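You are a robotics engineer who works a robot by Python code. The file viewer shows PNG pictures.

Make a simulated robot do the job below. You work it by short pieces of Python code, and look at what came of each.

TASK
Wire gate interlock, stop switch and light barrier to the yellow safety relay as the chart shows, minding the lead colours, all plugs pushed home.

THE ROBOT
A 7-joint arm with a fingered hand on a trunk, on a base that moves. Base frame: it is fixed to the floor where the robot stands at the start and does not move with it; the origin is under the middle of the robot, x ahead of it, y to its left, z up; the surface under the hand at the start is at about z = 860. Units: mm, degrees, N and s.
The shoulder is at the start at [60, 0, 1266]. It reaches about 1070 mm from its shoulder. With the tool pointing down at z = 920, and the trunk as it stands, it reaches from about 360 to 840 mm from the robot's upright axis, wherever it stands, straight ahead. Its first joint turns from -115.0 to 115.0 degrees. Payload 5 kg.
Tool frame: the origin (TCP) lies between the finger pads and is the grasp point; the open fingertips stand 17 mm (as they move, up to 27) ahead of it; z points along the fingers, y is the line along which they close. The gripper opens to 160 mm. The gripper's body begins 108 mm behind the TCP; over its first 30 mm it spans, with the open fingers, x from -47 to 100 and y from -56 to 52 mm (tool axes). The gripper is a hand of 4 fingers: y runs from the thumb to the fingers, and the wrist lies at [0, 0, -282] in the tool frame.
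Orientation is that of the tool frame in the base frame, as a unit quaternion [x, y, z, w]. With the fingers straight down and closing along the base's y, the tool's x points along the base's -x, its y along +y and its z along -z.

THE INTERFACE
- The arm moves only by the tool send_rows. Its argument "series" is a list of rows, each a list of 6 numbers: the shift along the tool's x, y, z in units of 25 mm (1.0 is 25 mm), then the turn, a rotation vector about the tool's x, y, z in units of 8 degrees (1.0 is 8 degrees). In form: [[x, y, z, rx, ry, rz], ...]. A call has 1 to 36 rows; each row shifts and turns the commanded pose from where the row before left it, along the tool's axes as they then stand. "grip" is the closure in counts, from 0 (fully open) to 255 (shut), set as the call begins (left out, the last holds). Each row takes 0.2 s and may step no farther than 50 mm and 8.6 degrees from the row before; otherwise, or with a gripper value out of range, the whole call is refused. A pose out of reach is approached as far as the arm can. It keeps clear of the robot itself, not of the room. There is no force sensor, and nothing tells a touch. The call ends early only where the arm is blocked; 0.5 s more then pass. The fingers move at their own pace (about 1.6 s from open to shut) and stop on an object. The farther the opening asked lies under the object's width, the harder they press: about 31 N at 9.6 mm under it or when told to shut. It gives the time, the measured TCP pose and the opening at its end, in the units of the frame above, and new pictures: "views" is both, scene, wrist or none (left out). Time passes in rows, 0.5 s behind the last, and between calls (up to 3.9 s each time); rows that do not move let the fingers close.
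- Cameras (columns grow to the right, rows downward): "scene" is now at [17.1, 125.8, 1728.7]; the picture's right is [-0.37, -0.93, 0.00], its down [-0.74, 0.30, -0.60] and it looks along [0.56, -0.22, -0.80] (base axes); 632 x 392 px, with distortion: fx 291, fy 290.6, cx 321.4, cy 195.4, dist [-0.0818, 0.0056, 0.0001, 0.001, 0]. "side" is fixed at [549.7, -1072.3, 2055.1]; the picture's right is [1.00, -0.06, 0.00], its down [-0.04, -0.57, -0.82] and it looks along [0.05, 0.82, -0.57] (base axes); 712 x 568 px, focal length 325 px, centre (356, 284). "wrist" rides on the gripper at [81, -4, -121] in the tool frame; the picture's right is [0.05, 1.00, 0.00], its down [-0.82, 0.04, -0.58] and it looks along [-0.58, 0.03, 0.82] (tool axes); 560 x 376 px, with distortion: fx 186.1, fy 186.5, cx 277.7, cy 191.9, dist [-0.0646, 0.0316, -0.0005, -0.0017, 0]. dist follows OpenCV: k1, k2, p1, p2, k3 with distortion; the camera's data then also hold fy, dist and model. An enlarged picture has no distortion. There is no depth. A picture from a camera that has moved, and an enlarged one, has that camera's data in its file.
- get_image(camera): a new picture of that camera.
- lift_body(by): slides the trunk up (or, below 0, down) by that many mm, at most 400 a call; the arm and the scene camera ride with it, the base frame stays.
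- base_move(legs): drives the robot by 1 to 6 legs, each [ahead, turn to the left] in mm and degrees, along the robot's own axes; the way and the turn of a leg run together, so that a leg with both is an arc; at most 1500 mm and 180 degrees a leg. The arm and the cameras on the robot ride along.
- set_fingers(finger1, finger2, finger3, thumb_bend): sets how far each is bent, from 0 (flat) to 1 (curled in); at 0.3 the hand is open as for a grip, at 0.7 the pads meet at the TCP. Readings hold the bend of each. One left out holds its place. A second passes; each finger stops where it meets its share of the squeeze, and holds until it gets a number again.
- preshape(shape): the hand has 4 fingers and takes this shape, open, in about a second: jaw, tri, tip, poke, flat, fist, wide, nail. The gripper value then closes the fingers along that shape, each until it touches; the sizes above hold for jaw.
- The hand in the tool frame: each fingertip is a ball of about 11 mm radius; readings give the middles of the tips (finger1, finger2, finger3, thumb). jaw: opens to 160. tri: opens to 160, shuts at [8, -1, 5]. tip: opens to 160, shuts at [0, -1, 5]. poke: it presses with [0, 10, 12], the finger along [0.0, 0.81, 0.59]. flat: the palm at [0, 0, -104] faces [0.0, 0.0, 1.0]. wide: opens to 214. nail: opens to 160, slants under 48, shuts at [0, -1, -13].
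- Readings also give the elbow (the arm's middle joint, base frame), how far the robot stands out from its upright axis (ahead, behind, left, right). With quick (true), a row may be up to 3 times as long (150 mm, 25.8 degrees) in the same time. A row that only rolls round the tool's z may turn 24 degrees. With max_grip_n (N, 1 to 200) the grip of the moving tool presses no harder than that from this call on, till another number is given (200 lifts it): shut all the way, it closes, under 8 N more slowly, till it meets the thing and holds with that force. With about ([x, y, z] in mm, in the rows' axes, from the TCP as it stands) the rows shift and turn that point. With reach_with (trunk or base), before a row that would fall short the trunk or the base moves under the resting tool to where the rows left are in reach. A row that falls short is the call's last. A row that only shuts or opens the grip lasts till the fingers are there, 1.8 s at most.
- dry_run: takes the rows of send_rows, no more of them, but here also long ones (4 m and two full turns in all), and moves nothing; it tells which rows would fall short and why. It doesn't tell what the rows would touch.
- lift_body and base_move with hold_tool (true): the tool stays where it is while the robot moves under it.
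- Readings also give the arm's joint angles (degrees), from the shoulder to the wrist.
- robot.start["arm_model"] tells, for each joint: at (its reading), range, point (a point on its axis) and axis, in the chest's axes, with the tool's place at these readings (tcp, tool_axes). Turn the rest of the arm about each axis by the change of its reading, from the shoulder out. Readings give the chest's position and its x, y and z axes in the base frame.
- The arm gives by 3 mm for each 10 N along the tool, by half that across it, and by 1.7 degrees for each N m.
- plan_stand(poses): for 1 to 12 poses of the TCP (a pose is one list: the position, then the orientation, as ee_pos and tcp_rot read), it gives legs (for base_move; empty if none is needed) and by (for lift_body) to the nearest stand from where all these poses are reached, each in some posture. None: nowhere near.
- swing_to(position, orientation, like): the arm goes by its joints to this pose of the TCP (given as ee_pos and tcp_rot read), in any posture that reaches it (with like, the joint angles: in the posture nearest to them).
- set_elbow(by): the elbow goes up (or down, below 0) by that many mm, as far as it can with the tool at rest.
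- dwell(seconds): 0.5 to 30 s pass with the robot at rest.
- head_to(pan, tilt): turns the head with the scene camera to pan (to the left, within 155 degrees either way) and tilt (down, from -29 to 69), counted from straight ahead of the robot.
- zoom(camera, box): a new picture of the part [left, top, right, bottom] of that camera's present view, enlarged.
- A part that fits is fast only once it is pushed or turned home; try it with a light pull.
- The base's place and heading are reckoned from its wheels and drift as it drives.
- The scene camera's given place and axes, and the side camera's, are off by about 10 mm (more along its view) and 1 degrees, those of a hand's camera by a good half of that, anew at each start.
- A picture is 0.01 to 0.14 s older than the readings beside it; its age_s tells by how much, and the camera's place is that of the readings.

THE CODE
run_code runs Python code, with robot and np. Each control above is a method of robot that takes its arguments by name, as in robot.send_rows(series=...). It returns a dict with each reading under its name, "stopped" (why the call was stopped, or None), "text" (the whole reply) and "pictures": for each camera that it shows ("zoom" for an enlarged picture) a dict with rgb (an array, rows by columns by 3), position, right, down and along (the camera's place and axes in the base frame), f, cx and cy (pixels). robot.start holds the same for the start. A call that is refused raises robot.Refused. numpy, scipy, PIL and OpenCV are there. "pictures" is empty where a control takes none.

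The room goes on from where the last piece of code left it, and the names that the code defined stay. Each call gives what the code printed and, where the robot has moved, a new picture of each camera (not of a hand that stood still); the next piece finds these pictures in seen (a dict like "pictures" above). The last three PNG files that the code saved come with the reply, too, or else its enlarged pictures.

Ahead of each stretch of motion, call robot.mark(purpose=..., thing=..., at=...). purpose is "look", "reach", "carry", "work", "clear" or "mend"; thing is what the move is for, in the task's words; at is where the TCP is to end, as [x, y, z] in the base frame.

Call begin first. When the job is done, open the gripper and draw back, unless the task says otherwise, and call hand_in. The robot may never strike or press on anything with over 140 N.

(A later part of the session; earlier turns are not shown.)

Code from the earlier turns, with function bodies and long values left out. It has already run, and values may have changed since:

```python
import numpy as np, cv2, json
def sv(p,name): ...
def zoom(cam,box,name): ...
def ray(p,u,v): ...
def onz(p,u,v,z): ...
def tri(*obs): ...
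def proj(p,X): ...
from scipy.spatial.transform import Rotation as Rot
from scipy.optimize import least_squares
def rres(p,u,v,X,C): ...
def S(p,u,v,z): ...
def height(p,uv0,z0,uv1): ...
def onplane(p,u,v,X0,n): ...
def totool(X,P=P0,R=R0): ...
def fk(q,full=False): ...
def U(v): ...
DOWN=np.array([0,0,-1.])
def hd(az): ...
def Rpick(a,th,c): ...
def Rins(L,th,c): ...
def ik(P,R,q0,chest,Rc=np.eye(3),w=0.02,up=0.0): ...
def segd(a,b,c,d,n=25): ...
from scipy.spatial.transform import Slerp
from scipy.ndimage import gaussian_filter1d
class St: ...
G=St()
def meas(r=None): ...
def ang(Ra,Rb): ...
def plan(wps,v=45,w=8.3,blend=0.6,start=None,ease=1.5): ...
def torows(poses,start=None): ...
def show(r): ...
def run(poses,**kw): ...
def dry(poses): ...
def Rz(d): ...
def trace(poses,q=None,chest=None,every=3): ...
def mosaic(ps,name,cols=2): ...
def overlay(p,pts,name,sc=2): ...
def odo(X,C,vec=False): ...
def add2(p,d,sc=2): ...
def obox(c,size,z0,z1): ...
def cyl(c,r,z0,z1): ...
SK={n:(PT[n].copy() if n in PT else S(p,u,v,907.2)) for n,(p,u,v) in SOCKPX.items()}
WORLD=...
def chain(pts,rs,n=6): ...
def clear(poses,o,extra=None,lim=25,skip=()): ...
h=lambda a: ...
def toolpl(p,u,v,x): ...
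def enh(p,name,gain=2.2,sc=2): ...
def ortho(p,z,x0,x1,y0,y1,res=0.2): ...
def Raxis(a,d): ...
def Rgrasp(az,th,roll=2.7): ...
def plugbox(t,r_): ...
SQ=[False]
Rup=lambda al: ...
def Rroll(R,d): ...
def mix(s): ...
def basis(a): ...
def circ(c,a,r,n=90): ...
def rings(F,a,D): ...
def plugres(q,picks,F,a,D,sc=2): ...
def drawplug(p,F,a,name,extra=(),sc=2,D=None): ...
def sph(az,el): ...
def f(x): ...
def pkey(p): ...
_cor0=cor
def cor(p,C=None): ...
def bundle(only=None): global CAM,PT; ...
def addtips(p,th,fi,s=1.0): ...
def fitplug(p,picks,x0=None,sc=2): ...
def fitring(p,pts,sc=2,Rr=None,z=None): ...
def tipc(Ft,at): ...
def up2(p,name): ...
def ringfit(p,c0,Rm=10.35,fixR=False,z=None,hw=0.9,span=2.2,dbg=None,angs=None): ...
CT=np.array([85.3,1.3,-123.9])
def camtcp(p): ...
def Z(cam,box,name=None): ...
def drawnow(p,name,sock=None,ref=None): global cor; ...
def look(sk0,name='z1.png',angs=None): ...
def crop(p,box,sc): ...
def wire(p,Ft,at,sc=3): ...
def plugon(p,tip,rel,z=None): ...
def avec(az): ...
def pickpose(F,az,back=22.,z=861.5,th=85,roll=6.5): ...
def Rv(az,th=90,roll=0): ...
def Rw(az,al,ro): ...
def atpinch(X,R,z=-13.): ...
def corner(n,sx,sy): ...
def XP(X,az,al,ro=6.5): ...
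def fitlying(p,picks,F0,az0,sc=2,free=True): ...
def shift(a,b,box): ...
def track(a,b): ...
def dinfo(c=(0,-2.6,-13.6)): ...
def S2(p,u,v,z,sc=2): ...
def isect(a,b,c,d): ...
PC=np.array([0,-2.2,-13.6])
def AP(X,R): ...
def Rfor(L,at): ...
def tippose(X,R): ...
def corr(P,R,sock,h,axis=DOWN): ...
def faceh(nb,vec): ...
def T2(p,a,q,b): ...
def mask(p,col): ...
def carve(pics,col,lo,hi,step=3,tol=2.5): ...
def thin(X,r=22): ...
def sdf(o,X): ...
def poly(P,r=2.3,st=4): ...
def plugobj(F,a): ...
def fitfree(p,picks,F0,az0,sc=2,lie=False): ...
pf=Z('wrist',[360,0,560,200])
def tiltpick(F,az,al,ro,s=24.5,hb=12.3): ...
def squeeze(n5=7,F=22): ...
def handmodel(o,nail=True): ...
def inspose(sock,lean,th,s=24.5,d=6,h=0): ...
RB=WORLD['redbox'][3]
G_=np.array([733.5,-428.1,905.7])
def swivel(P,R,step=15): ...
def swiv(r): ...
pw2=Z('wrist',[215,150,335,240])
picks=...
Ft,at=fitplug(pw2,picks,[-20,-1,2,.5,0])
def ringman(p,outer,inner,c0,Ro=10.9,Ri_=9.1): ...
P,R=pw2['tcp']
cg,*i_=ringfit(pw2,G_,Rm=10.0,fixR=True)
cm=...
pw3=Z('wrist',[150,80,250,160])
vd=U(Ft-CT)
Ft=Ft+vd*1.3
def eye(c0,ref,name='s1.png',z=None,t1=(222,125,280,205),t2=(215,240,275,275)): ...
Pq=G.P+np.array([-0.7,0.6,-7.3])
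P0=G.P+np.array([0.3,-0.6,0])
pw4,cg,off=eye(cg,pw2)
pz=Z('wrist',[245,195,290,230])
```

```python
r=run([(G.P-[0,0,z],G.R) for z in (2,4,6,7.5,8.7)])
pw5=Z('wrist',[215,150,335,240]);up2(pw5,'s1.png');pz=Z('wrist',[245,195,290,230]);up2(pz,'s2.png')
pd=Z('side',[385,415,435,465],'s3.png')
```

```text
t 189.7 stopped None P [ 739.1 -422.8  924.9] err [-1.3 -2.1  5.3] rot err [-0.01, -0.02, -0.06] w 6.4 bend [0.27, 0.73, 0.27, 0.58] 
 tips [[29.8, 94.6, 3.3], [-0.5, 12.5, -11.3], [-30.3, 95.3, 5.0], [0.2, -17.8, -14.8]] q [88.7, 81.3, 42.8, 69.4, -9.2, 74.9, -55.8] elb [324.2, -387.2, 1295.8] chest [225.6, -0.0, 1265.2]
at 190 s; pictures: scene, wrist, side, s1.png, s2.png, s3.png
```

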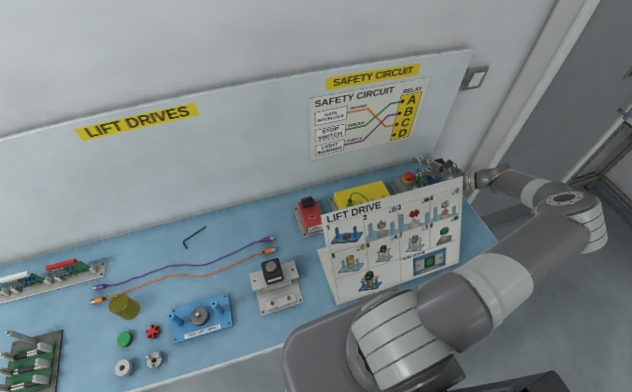

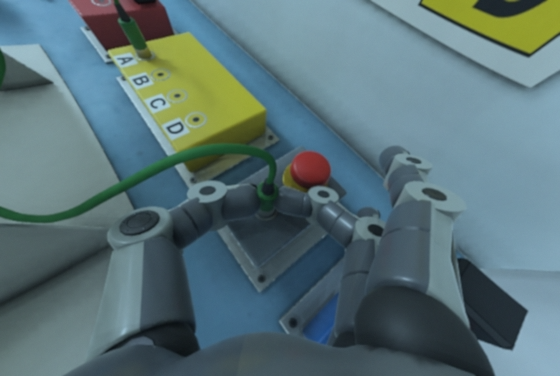

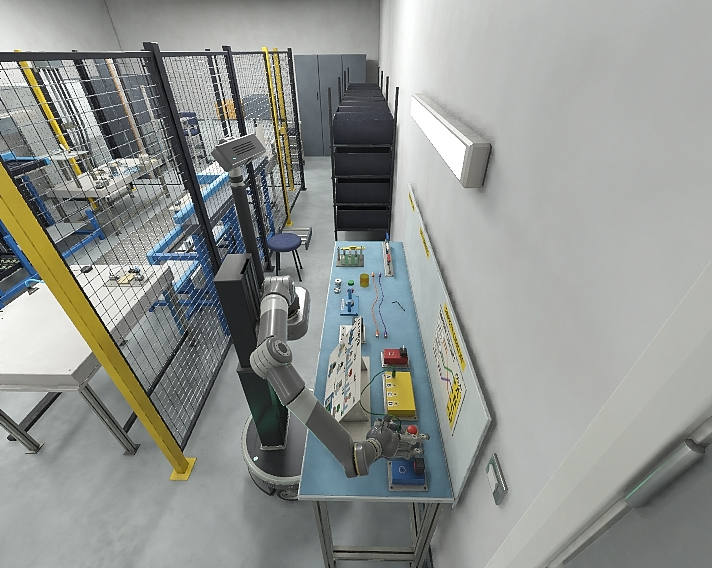

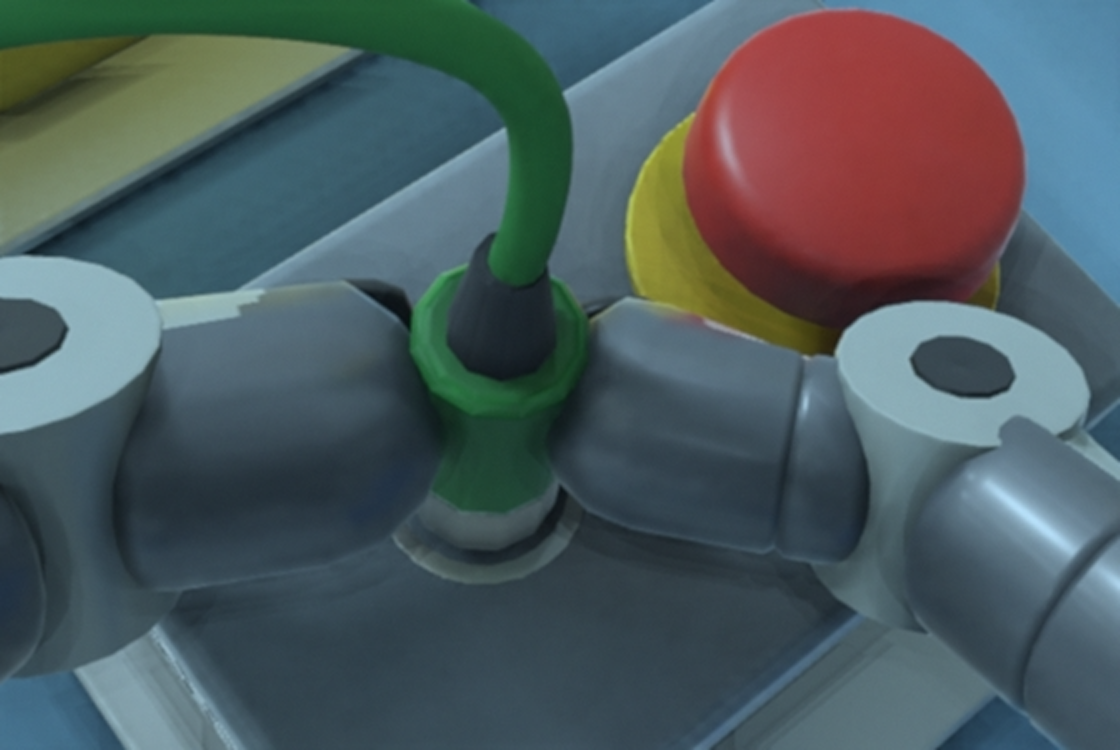

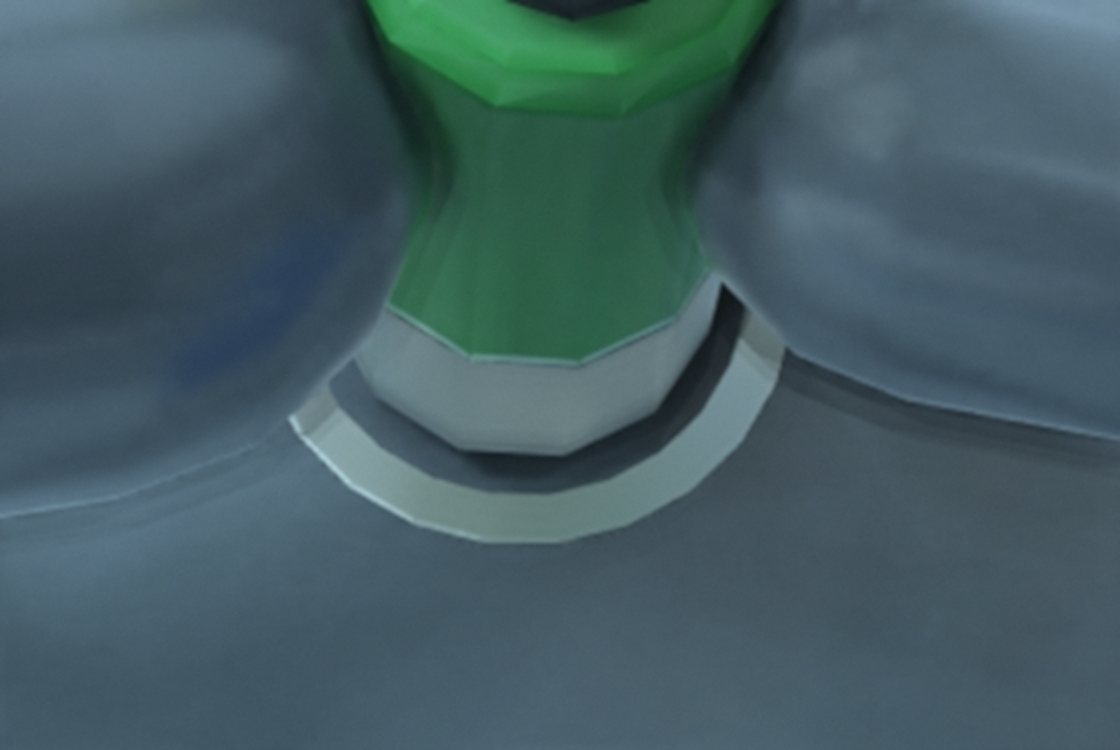

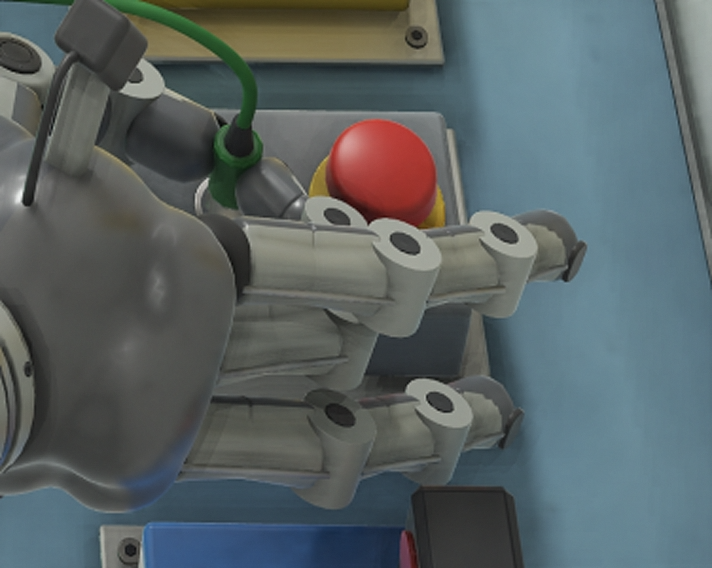

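```python
def gap(p,u0=490,u1=550):
    g=cv2.resize(p['rgb'],None,fx=2,fy=2,interpolation=cv2.INTER_CUBIC).astype(float).mean(2)[:,u0:u1].mean(1);d=np.gradient(gaussian_filter1d(g,1.5))
    from scipy.signal import find_peaks
    k,_=find_peaks(np.abs(d),height=1.2);return [(int(i),round(float(d[i]),1)) for i in k if i>330]
print(gap(pz))
Ph=G.P.copy();r=run([(Ph-[0,0,z],G.R) for z in (1,2)])
pz1=Z('wrist',[245,195,290,230]);print(gap(pz1));up2(pz1,'s1.png')
e=meas()[0][2]-G.P[2]
Ph=G.P.copy();r=run([(Ph+[0,0,z],G.R) for z in (e/2+.5,e+1.2)])
pz2=Z('wrist',[245,195,290,230]);print(gap(pz2));up2(pz2,'s2.png')
```

```text
[(356, 6.9), (362, -1.5), (367, 1.6), (442, -1.7), (453, -10.3), (478, 2.4), (493, 7.8), (536, 1.4), (542, -8.7)]
t 190.3 stopped None P [ 739.1 -422.8  924.7] err [-1.3 -2.1  7.1] rot err [-0.1, -0.06, -0.12] w 6.5 bend [0.27, 0.73, 0.27, 0.58] 
 tips [[29.8, 94.6, 3.3], [-0.5, 12.5, -11.3], [-30.3, 95.3, 5.0], [0.1, -18.7, -14.9]] q [88.7, 81.3, 42.8, 69.3, -9.1, 75.0, -55.8] elb [319.5, -385.3, 1294.8] chest [225.3, 0.2, 1265.3]
[(356, 7.0), (363, -1.7), (367, 1.8), (441, -2.1), (452, -10.4), (477, 2.3), (489, 9.5), (532, 1.4), (539, -7.9)]
t 191.4 stopped None P [ 738.9 -423.1  925. ] err [-1.5 -2.4 -0.9] rot err [-0.1, 0.06, 0.05] w 5.9 bend [0.27, 0.73, 0.27, 0.58] 
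 tips [[29.8, 94.6, 3.3], [-0.5, 12.5, -11.3], [-30.3, 95.3, 5.0], [-0.5, -17.9, -13.4]] q [88.7, 81.1, 42.8, 69.6, -9.2, 74.9, -55.8] elb [322.2, -385.6, 1299.5] chest [226.8, -0.6, 1264.7]
[(353, 6.7), (359, -1.8), (364, 1.9), (436, -2.0), (447, -8.7), (472, 1.9), (485, 8.5), (527, 1.4), (533, -8.1)]
at 191 s; pictures: scene, wrist, side, s1.png, s2.png
```

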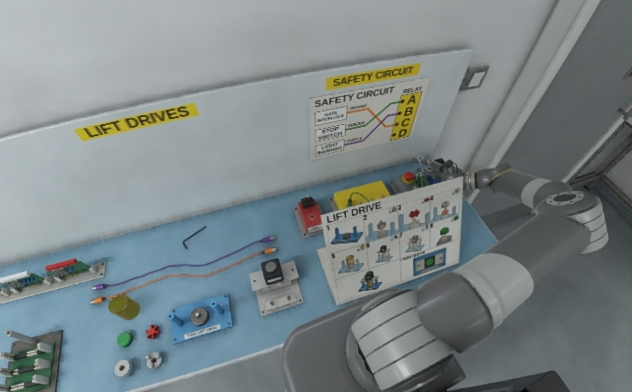

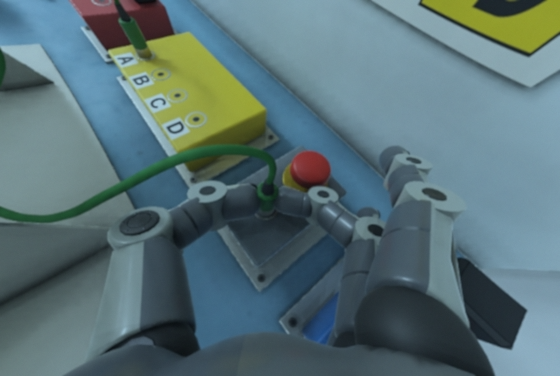

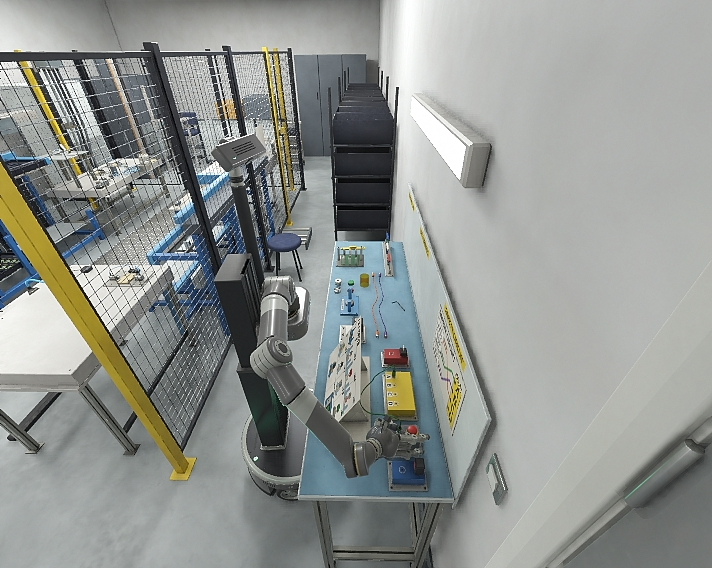

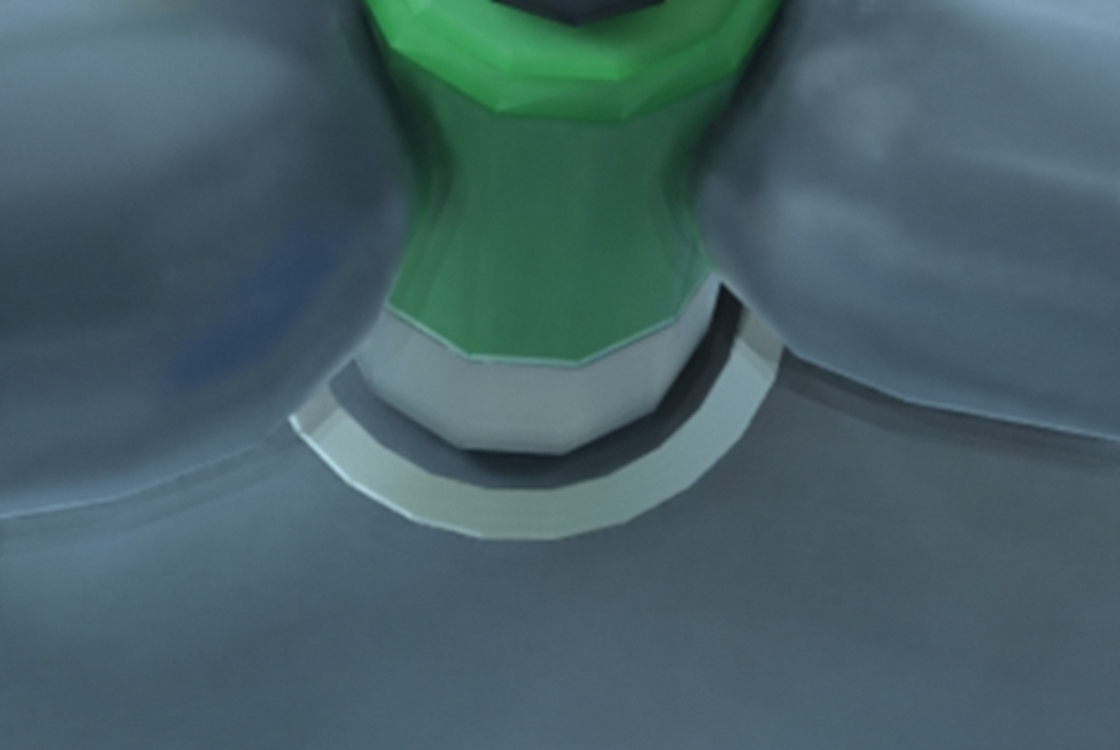

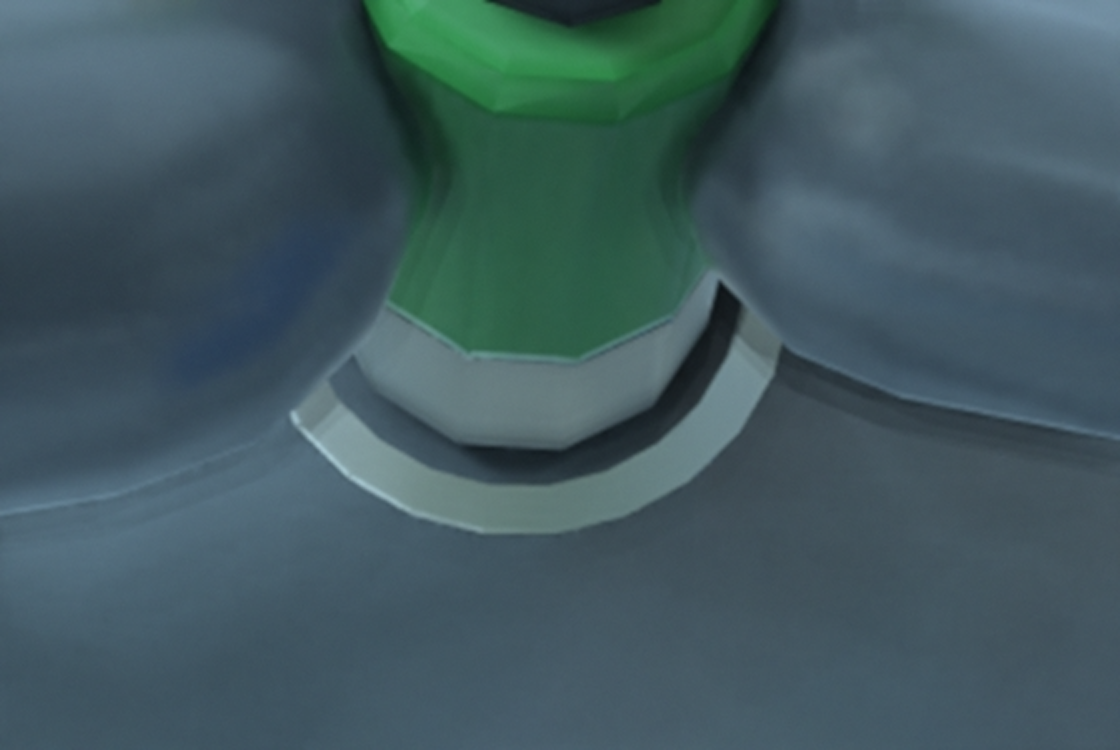

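```python
WORLD['plugG']=plugobj(G_,DOWN)
pd=Z('side',[355,355,435,435],'s2.png')
SQ[0]=False;Pm,Rm_=meas();Pm=pw5['tcp'][0]+[2.5,0,0]
for o in(20,24):clear([(Pm,G.R)],o,lim=12)
WORLD['gcab']=poly([(751,-173,940),(750,-173,990),(725,-175,1020),(690,-200,1020),(650,-270,1000),(650,-350,1000),(690,-395,1020),(725,-420,1000),(733,-428,950)],15)
Rq=Rw(267.8,0,3);thb=np.array([754.8,105.6,0])+avec(87.8)*24+avec(177.8)*19;Pp=thb-Rq@np.array([0,-24.,-14.]);Pp[2]=866;print(Pp)
WORLD['p1']=plugobj(np.array([754.8,105.6,867.5]),avec(-92.2));WORLD['p1rel']=poly([(756,139,867.5),(756.6,152,868)],4.3)
WORLD['flange']=('box',np.array([620,132.,886.5]),np.array([32,61,25.5]),RB)
clear([(Pp,Rq),(Pp+[30,0,0],Rq)],22.6,lim=15)
zt=G.R[:,2];sl=Slerp([0,1],Rot.from_matrix([G.R,Rq]))
W12=[(G.P-zt*22+[0,0,4],G.R),(G.P-zt*45+[0,0,50],G.R),AP([735,-440,1090],sl(.35).as_matrix()),AP([765,-280,1130],sl(.85).as_matrix()),AP([768,-60,1090],Rq),(Pp+[2,-10,85.],Rq),(Pp+[2,1,24.],Rq)]
p12=plan(W12,v=46,w=8.3,blend=0.8,ease=2.5);print(len(p12));clear(p12,22.6,lim=25);q=trace(p12,every=3);dry(p12)
```

```text
[(('f3', 'bluebox'), (-2.7, 0)), (('f3', 'sensor'), (-1.5, 0)), (('thumb', 'plugG'), (1.5, 0)), (('f2', 'plugG'), (2.4, 0)), (('f2', 'estop'), (5.6, 0)), (('thumb', 'greybox'), (11.3, 0))]
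[(('f3', 'bluebox'), (-2.7, 0)), (('f3', 'sensor'), (-1.5, 0)), (('thumb', 'plugG'), (3.5, 0)), (('f2', 'plugG'), (4.4, 0)), (('f2', 'estop'), (5.1, 0)), (('thumb', 'greybox'), (11.2, 0))]
[761.4 129.4 866. ]
[(('thumb', 'p1'), (-6.0, 1)), (('thumb', 'o1'), (-1.2, 0)), (('thumb', 'p1rel'), (0.1, 1)), (('thumb', 'table'), (5.7, 0)), (('f2', 'table'), (7.2, 0)), (('thumb', 'o1rel'), (7.4, 0)), (('f2', 'p1'), (9.7, 0)), (('f3', 'wall'), (13.5, 1)), (('f2', 'p1rel'), (14.4, 0)), (('f1', 'wall'), (14.8, 1))]
22
[(('f3', 'sensor'), (-13.2, 1)), (('f2', 'gcab'), (-1.5, 0)), (('thumb', 'gcab'), (-0.9, 1)), (('f2', 'plugG'), (3.4, 0)), (('thumb', 'plugG'), (5.3, 0)), (('f3', 'bluebox'), (5.3, 0)), (('f2', 'estop'), (10.6, 0)), (('f1', 'chart'), (13.4, 9)), (('f1', 'wall'), (14.2, 9)), (('thumb', 'p1'), (14.6, 21)), (('f3', 'chart'), (17.1, 10)), (('f3', 'wall'), (17.9, 10)), (('thumb', 'p1rel'), (18.9, 21)), (('thumb', 'greybox'), (20.7, 0)), (('thumb', 'o1'), (22.2, 21)), (('f2', 'p1'), (23.0, 21)), (('f2', 'greybox'), (23.4, 0))]
0 [ 736. -425.  933.] [ 89.  80.  43.  70.  -9.  76. -56.] e0.0 elb [ 318. -386. 1302.] card 155
3 [ 726. -442. 1034.] [ 90.  68.  46.  73. -17.  80. -52.] e0.0 elb [ 315. -369. 1387.] card 114
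6 [ 751. -385. 1091.] [ 85.  53.  52.  85. -30.  73. -41.] e0.0 elb [ 344. -320. 1480.] card 138
9 [ 768. -267. 1111.] [ 78.  40.  58. 101. -45.  65. -21.] e0.0 elb [ 376. -250. 1549.] card 163
12 [ 770. -134. 1090.] [ 68.  36.  63. 113. -54.  60.   2.] e0.0 elb [ 412. -212. 1566.] card 157
15 [ 769.  -10. 1041.] [ 52.  42.  63. 118. -67.  59.  27.] e0.0 elb [ 481. -192. 1542.] card 145
18 [764.  98. 960.] [ 35.  53.  59. 117. -82.  57.  51.] e0.0 elb [ 569. -159. 1480.] card 174
21 [763. 130. 890.] [ 28.  62.  54. 114. -92.  55.  61.] e0.0 elb [ 612. -139. 1426.] card 168
22 every row is in reach
fingertips at the last pose, as now bent (base frame): [[859.0, 155.0, 890.0], [775.0, 129.0, 901.0], [856.0, 95.0, 889.0], [744.0, 130.0, 903.0]]
at 191 s; pictures: scene, wrist, side, s2.png
```

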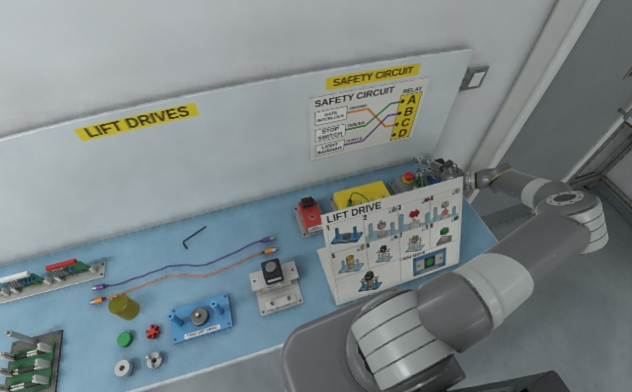

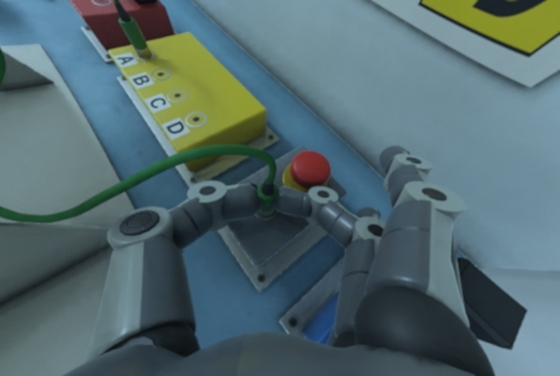

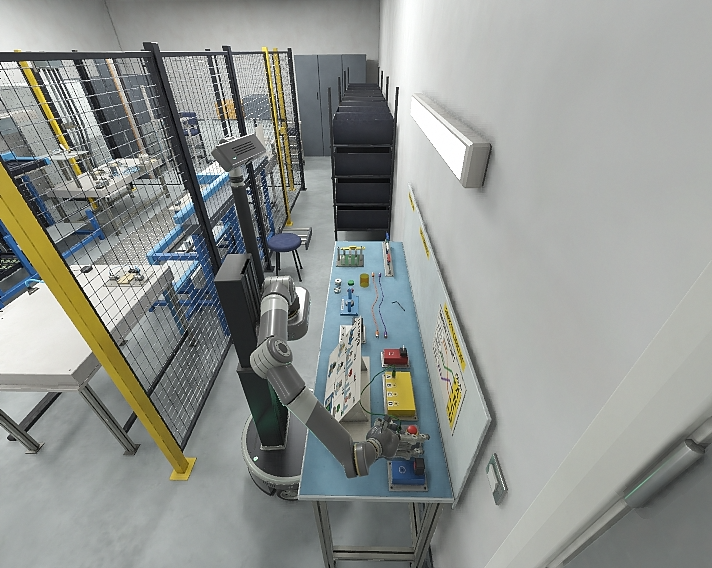

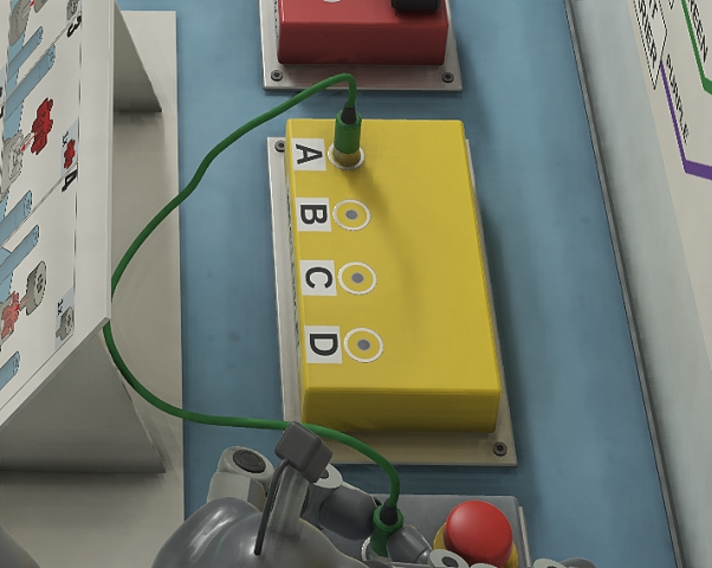

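```python
pwc=Z('wrist',[0,0,560,376]);X=carve([pwc,pd],'green',(600,-440,880),(770,-150,1080),step=3,tol=1.5);print(thin(X[np.argsort(X[:,1])],25).round(0).tolist())
_hm4=handmodel
def handmodel(o,nail=True):
    H=_hm4(o,nail)
    if not SQ[0]:
        for n,x in(('f1',30),('f3',-30)): H[n]=chain([(x,124,-14),(x,110,-38),(x,78,-70),(x,38,-108)],[11.5,12.5,13,14])
    return H
WORLD['gcab']=poly([(733,-428,940),(733,-428,965),(728,-424,990),(712,-412,1005),(690,-402,1000),(660,-392,985)],4)
Lb=avec(226.6);Lt=avec(136.6);P0=Pm
for b1,u1,b2,u2,t2 in((8,30,30,75,10),(12,25,30,75,15),(5,25,25,70,10),(14,30,35,75,20),(10,20,22,50,14)):
    ps_=plan([(P0+Lb*b1+[0,0,u1],G.R),(P0+Lb*b2+Lt*t2+[0,0,u2],G.R),(P0+Lb*(b2+10)+Lt*t2+[0,0,u2+60],G.R)],v=5,blend=2,start=(P0,G.R));print(b1,u1,b2,u2,t2,end=' ');clear(ps_,24,lim=9)
```

```text
[[730.0, -430.0, 941.0], [729.0, -424.0, 977.0], [702.0, -431.0, 1015.0], [712.0, -421.0, 996.0], [734.0, -422.0, 916.0], [665.0, -422.0, 1016.0], [734.0, -413.0, 960.0], [740.0, -410.0, 893.0], [697.0, -414.0, 997.0], [658.0, -408.0, 998.0], [712.0, -406.0, 978.0], [738.0, -403.0, 939.0], [674.0, -401.0, 985.0], [697.0, -395.0, 971.0], [746.0, -400.0, 880.0], [647.0, -393.0, 979.0], [719.0, -392.0, 955.0], [666.0, -386.0, 966.0], [642.0, -379.0, 960.0], [699.0, -381.0, 950.0], [716.0, -378.0, 938.0], [659.0, -371.0, 945.0], [628.0, -365.0, 948.0], [702.0, -371.0, 937.0], [636.0, -357.0, 931.0], [616.0, -347.0, 932.0], [630.0, -342.0, 913.0], [620.0, -332.0, 906.0], [602.0, -330.0, 937.0], [619.0, -319.0, 889.0], [613.0, -308.0, 881.0], [622.0, -246.0, 937.0], [642.0, -232.0, 948.0], [660.0, -221.0, 966.0], [673.0, -213.0, 976.0], [743.0, -204.0, 952.0], [745.0, -188.0, 937.0], [749.0, -172.0, 922.0], [750.0, -170.0, 950.0], [753.0, -156.0, 912.0],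 [756.0, -155.0, 931.0]]
8 30 30 75 10 [(('f3', 'sensor'), (-6.9, 7)), (('f3', 'bluebox'), (0.0, 0)), (('thumb', 'gcab'), (1.3, 11)), (('thumb', 'plugG'), (3.6, 0)), (('f2', 'plugG'), (4.4, 0)), (('f2', 'estop'), (5.5, 0)), (('f2', 'gcab'), (8.8, 8))]
12 25 30 75 15 [(('f3', 'sensor'), (-9.2, 7)), (('f3', 'bluebox'), (-0.2, 0)), (('thumb', 'gcab'), (1.7, 12)), (('thumb', 'plugG'), (3.6, 0)), (('f2', 'plugG'), (4.4, 0)), (('f2', 'estop'), (5.7, 0)), (('f2', 'gcab'), (8.5, 8))]
5 25 25 70 10 [(('f3', 'sensor'), (-5.4, 7)), (('thumb', 'gcab'), (-0.8, 12)), (('f3', 'bluebox'), (0.0, 0)), (('thumb', 'plugG'), (3.6, 0)), (('f2', 'plugG'), (4.4, 0)), (('f2', 'estop'), (5.4, 0)), (('f2', 'gcab'), (7.7, 8))]
14 30 35 75 20 [(('f3', 'sensor'), (-10.0, 7)), (('f3', 'bluebox'), (-0.1, 0)), (('thumb', 'gcab'), (3.1, 12)), (('thumb', 'plugG'), (3.6, 0)), (('f2', 'plugG'), (4.5, 0)), (('f2', 'estop'), (5.7, 0))]
10 20 22 50 14 [(('f3', 'sensor'), (-7.4, 7)), (('thumb', 'gcab'), (-0.5, 12)), (('f3', 'bluebox'), (-0.1, 0)), (('thumb', 'plugG'), (3.6, 0)), (('f2', 'plugG'), (4.5, 0)), (('f2', 'gcab'), (5.3, 8)), (('f2', 'estop'), (5.8, 0))]
at 191 s; pictures: 408_zoom.png
```

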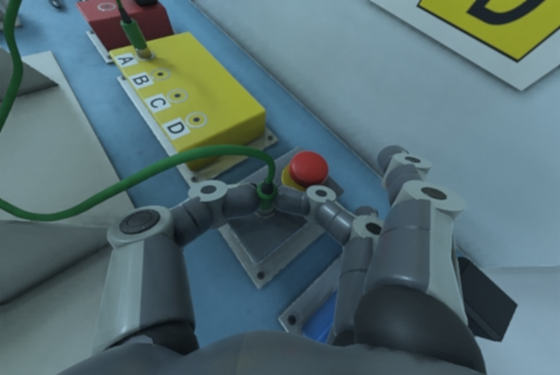

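```python
def unp(R,deg): return R@Rot.from_rotvec([0,-np.radians(deg),0]).as_matrix()
print(unp(G.R,10)[:,2],G.R[:,2])
X0=P0+G.R@PC
for b1,u1,a1,b2,u2,a2,t2 in((4,20,10,26,65,22,8),(8,25,16,30,65,24,8),(2,15,12,22,50,24,5),(6,18,16,28,55,26,6)):
    ps_=plan([AP(X0+Lb*b1+[0,0,u1],unp(G.R,a1)),AP(X0+Lb*b2+Lt*t2+[0,0,u2],unp(G.R,a2)),AP(X0+Lb*(b2+10)+Lt*t2+[0,0,u2+70],unp(G.R,a2+8))],v=5,w=3,blend=2,start=(P0,G.R));print(b1,u1,b2,u2,t2,end=' ');clear(ps_[1:],24,lim=9)
```

```text
[ 0.6  0.5 -0.6] [ 0.6  0.6 -0.5]
4 20 26 65 8 [(('f3', 'sensor'), (-5.8, 4)), (('thumb', 'gcab'), (-1.2, 10)), (('thumb', 'plugG'), (3.8, 0)), (('f2', 'plugG'), (4.5, 0)), (('f3', 'bluebox'), (4.8, 0)), (('f2', 'estop'), (6.5, 0)), (('f2', 'gcab'), (8.2, 7))]
8 25 30 65 8 [(('f3', 'sensor'), (-7.8, 7)), (('thumb', 'gcab'), (1.0, 10)), (('thumb', 'plugG'), (3.9, 0)), (('f3', 'bluebox'), (4.3, 0)), (('f2', 'plugG'), (4.6, 0)), (('f2', 'estop'), (7.0, 0))]
2 15 22 50 5 [(('f3', 'sensor'), (-7.4, 8)), (('thumb', 'gcab'), (-0.4, 11)), (('f3', 'bluebox'), (3.6, 0)), (('thumb', 'plugG'), (3.7, 0)), (('f2', 'plugG'), (4.4, 0)), (('f2', 'estop'), (5.8, 0)), (('f2', 'gcab'), (8.8, 6))]
6 18 28 55 6 [(('f3', 'sensor'), (-9.8, 8)), (('thumb', 'gcab'), (2.3, 9)), (('f3', 'bluebox'), (2.9, 0)), (('thumb', 'plugG'), (3.8, 0)), (('f2', 'plugG'), (4.6, 0)), (('f2', 'estop'), (6.5, 0))]
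at 191 s; pictures: none, as the robot has not moved
```

```python
for b1,u1,a1,y1,b2,u2,a2,y2,t2 in((3,18,6,5,24,60,18,20,4),(3,15,5,6,22,50,15,22,0),(5,20,8,8,26,60,20,25,0)):
    ps_=plan([AP(X0+Lb*b1+[0,0,u1],Rz(y1)@unp(G.R,a1)),AP(X0+Lb*b2+Lt*t2+[0,0,u2],Rz(y2)@unp(G.R,a2)),AP(X0+Lb*(b2+10)+Lt*t2+[0,0,u2+70],Rz(y2+8)@unp(G.R,a2+8))],v=5,w=3,blend=2,start=(P0,G.R));print(b1,u1,b2,u2,t2,end=' ');clear(ps_[1:],24,lim=9)
```

```text
3 18 24 60 4 [(('f3', 'sensor'), (0.5, 1)), (('thumb', 'plugG'), (3.8, 0)), (('f2', 'plugG'), (4.4, 0)), (('f2', 'estop'), (5.4, 0)), (('f2', 'gcab'), (6.0, 7)), (('f3', 'bluebox'), (6.1, 0)), (('thumb', 'gcab'), (8.0, 1))]
3 15 22 50 0 [(('f3', 'sensor'), (0.6, 0)), (('thumb', 'plugG'), (3.9, 0)), (('f2', 'plugG'), (4.4, 0)), (('f2', 'estop'), (5.3, 0)), (('f3', 'bluebox'), (6.3, 0)), (('f2', 'gcab'), (7.0, 7)), (('thumb', 'gcab'), (8.2, 1))]
5 20 26 60 0 [(('f3', 'sensor'), (0.4, 0)), (('thumb', 'plugG'), (4.0, 0)), (('f2', 'plugG'), (4.4, 0)), (('f2', 'estop'), (5.5, 0)), (('f3', 'bluebox'), (6.6, 0)), (('f2', 'gcab'), (7.2, 7)), (('thumb', 'gcab'), (8.2, 0))]
at 191 s; pictures: none, as the robot has not moved
```

```python
Rq=Rw(267.8,0,1);thb=np.array([754.8,105.6,0])+avec(87.8)*24+avec(177.8)*19;Pp=thb-Rq@np.array([0,-24.,-14.]);Pp[2]=866.3
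Pr=G.P+[-0.5,-0.8,-0.8];X0=Pr+G.R@PC;R0=G.R.copy()
Ra=Rz(22)@unp(R0,17);sl=Slerp([0,1],Rot.from_matrix([Ra,Rq]))
W12=[AP(X0+Lb*3+[0,0,17],Rz(6)@unp(R0,6)),AP(X0+Lb*24+[0,0,56],Ra),AP([722,-440,1085],sl(.3).as_matrix()),AP([748,-280,1125],sl(.8).as_matrix()),AP([758,-60,1080],Rq),(Pp+[2,-10,80.],Rq),(Pp+[2,1,24.],Rq)]
robot.mark(purpose='clear',thing='green plug in the stop switch',at=[float(a) for a in W12[1][0]])
r=run([(Pr,R0)]+[(Pr,R0)]*2,grip=217,max_grip_n=200)
if r['gripper_width']<19: r=robot.send_rows(series=[[0]*6],grip=217);G.last=r;show(r)
if r['gripper_width']>19:
    robot.mark(purpose='reach',thing='purple plug',at=[float(a) for a in Pp])
    pA=plan(W12,v=46,w=8.3,blend=0.5,ease=3);clear(pA,24,lim=15)
    r=run(pA);swiv(r)
    pw2=Z('wrist',[195,110,355,230]);up2(pw2,'s1.png')
    pd=Z('side',[355,355,445,455],'s2.png')
```

```text
t 193.1 stopped None P [ 738.1 -422.5  923. ] err [-1.8 -1.  -2.1] rot err [-0.1, 0.06, 0.05] w 24.2 bend [0.02, 0.69, 0.01, 0.54] 
 tips [[30.0, 124.4, -13.8], [0.6, 23.8, -11.4], [-30.4, 125.1, -15.2], [-0.3, -24.7, -14.1]] q [88.7, 81.1, 42.7, 69.4, -9.2, 75.0, -55.8] elb [321.5, -387.1, 1297.9] chest [226.6, -0.5, 1264.8]
[(('f3', 'sensor'), (1.5, 0)), (('f2', 'plugG'), (3.1, 0)), (('f3', 'bluebox'), (3.7, 0)), (('thumb', 'plugG'), (4.8, 0)), (('f2', 'estop'), (5.0, 0)), (('f2', 'gcab'), (6.6, 3)), (('thumb', 'gcab'), (9.2, 1))]
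t 198.2 stopped None P [761.4 129.1 887.7] err [-1.6 -1.3 -2.6] rot err [-0.14, 0.35, 0.09] w 24.2 bend [0.02, 0.69, 0.01, 0.54] 
 tips [[30.3, 124.5, -15.3], [0.6, 23.8, -11.4], [-30.4, 125.1, -15.2], [-0.3, -24.7, -14.1]] q [6.7, 47.9, 26.0, 112.5, -51.6, 33.5, 44.1] elb [597.3, -17.9, 1499.8] chest [226.8, -0.4, 1265.2]
swivel -19 forearm-card 188
at 198 s; pictures: scene, wrist, side, s1.png, s2.png
```

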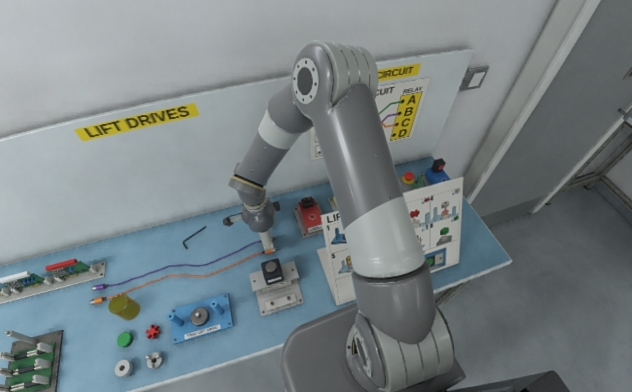

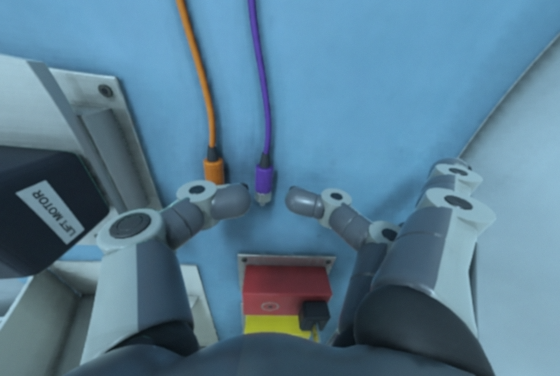

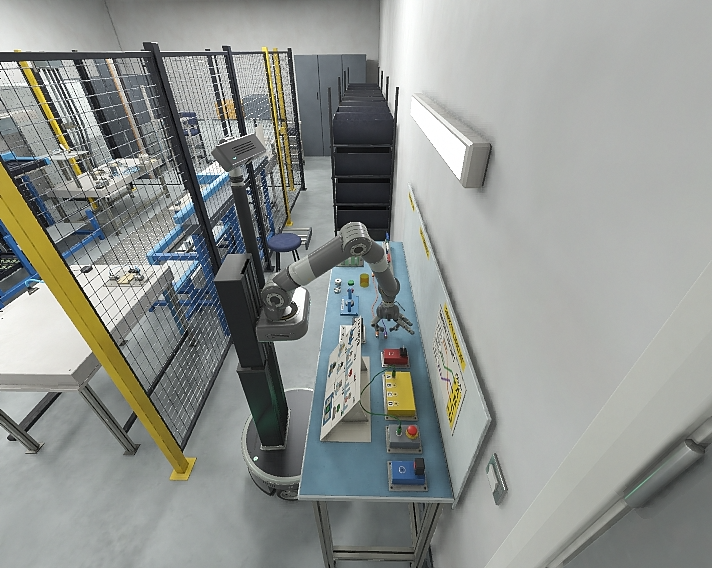

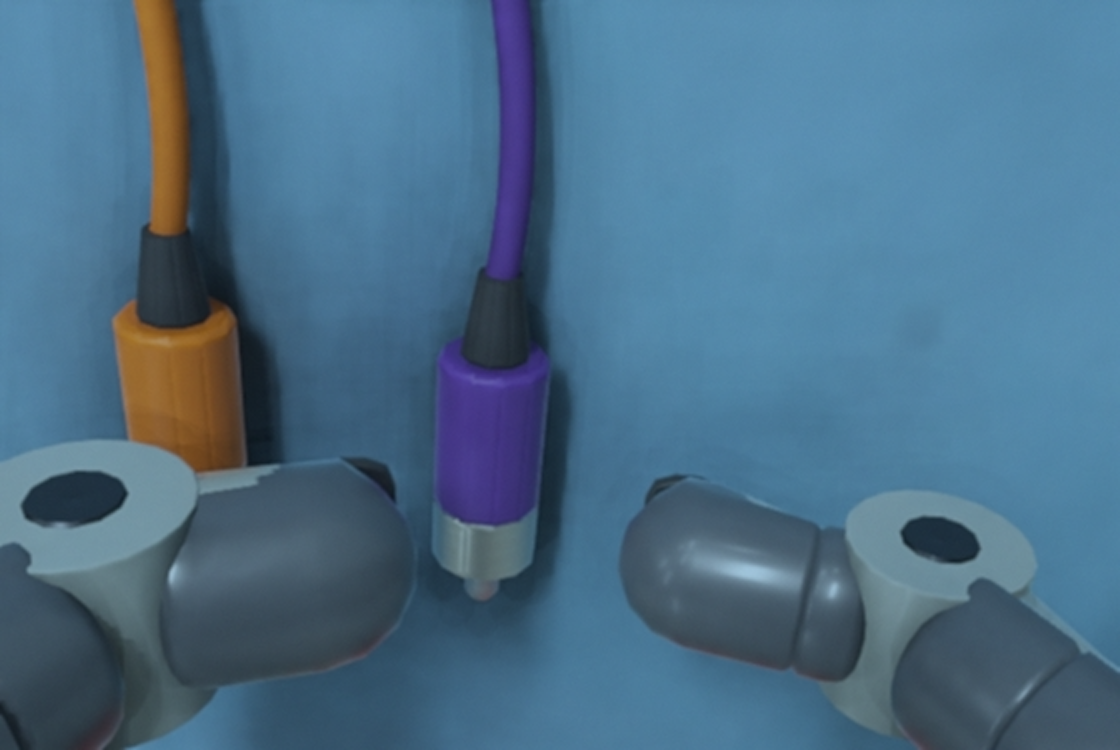

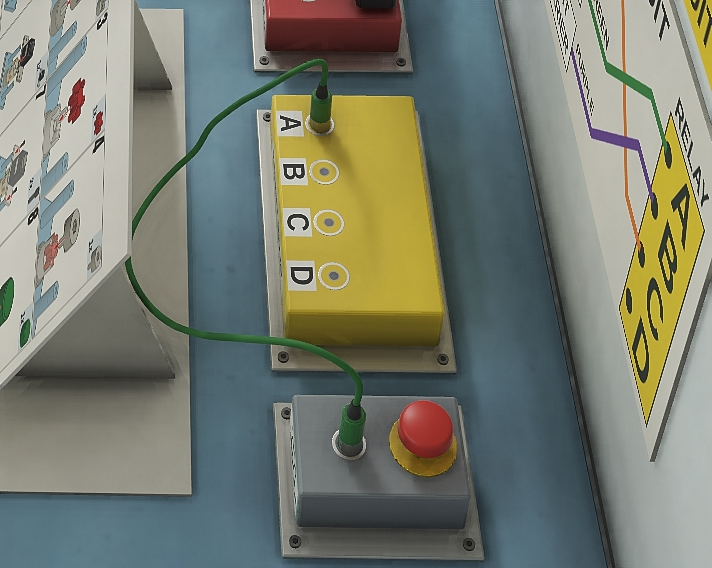

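```python
print(pw2['tcp'][0]);dc=G.P-pw2['tcp'][0]
Fp,ap=fitfree(pw2,dict(sil=[(438,370),(436,470),(434,540),(549,365),(542,460),(535,545)],junc=[(445,514),(470,523),(500,524),(525,518)],front=[(442,566),(465,578),(500,579),(522,568)],back=[(452,376),(490,385),(530,381)],rel=[(503,280)],rel0=[(495,367)],pin=[(482,601)]),[755,105],-92)
Fo,ao=fitfree(pw2,dict(sil=[(114,330),(125,425),(238,325),(246,440)],back=[(130,338),(175,343),(220,337)],rel=[(167,236)],rel0=[(173,327)]),[709,112],-94,lie=True)
pf2=Z('wrist',[0,40,210,300]);up2(pf2,'s1.png')
pg=Z('side',[392,425,412,441],'s2.png');pg=Z('side',[384,364,404,380],'s3.png')
```

```text
[759.4 127.3 888.2]
face [753.4 103.7 866.2] az -94.1 el 1.1 rms 0.12
face [709.5 110.5 866.8] az -95.3 el 0.0 rms 0.21
at 198 s; pictures: s1.png, s2.png, s3.png
```

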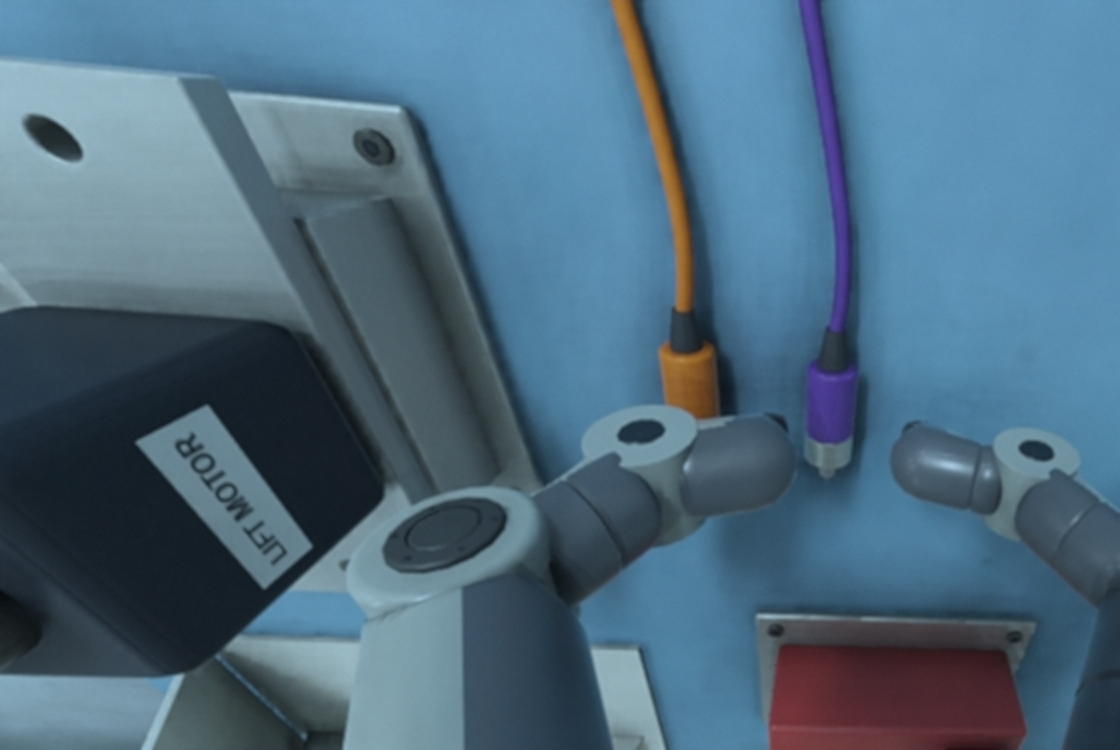

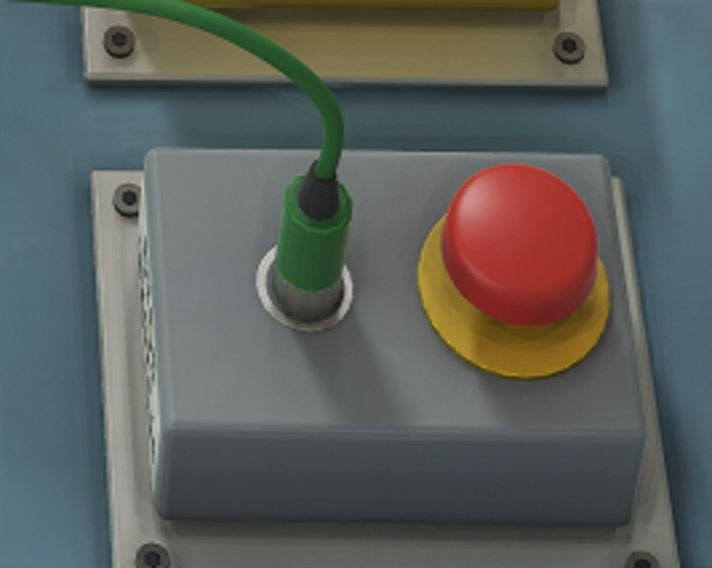

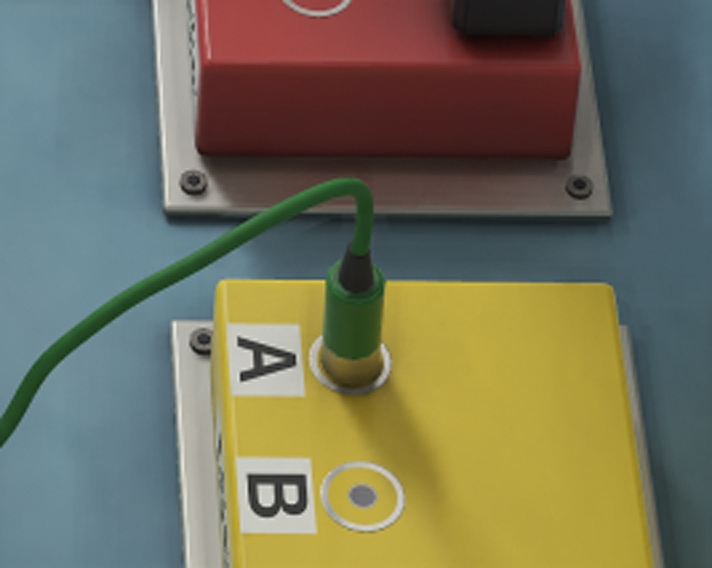

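```python
def T2w(p,a,q,b):
    h=lambda u:((u[0]+.5)/2-.5,(u[1]+.5)/2-.5);return tri((_cor0(p),*h(a)),(_cor0(q),*h(b)))
print('flange top corner',T2w(pf,(638,582),pf2,(181,78)),'plate',T2w(pf,(468,540),pf2,(403,108)),'motor base',T2w(pf,(655,392),pf2,(285,325)))
thb=Fp-ap*24+avec(176)*18.5;Pp=thb-Rq@np.array([0,-24.7,-14.])+dc;Pp[2]=868.0;print(Pp,dc)
robot.mark(purpose='work',thing='purple plug, eased away from the orange one',at=[float(a) for a in Pp+[33,0,0]])
p9=plan([(Pp+[0,0,14.],Rq),(Pp,Rq)],v=9,blend=0.3,ease=1)+[(Pp+avec(-3)*s,Rq) for s in (2,8,16,24,30,33)]
r=run(p9)
pw2=Z('wrist',[215,140,335,230]);up2(pw2,'s1.png');print(pw2['tcp'][0])
```

```text
flange top corner (array([643.7, 210.2, 895.7]), [0.5, 0.5]) plate (array([655.1, 204.2, 861.1]), [0.3, 0.3]) motor base (array([637.5, 165.2, 899.1]), [0.8, 0.8])
[765.2 131.  868. ] [3.6 3.  2.1]
t 200.6 stopped None P [797.1 127.8 866.8] err [-1.  -1.5 -1.2] rot err [-0.14, 0.35, 0.09] w 23.5 bend [0.02, 0.69, 0.01, 0.55] 
 tips [[30.3, 124.5, -15.3], [0.6, 23.8, -11.4], [-30.4, 125.1, -15.2], [-0.3, -24.7, -14.1]] q [6.3, 53.1, 25.3, 105.1, -51.4, 35.9, 40.1] elb [616.2, -18.9, 1470.6] chest [226.6, -0.1, 1265.2]
[796.  125.9 866.6]
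at 201 s; pictures: scene, wrist, side, s1.png
```

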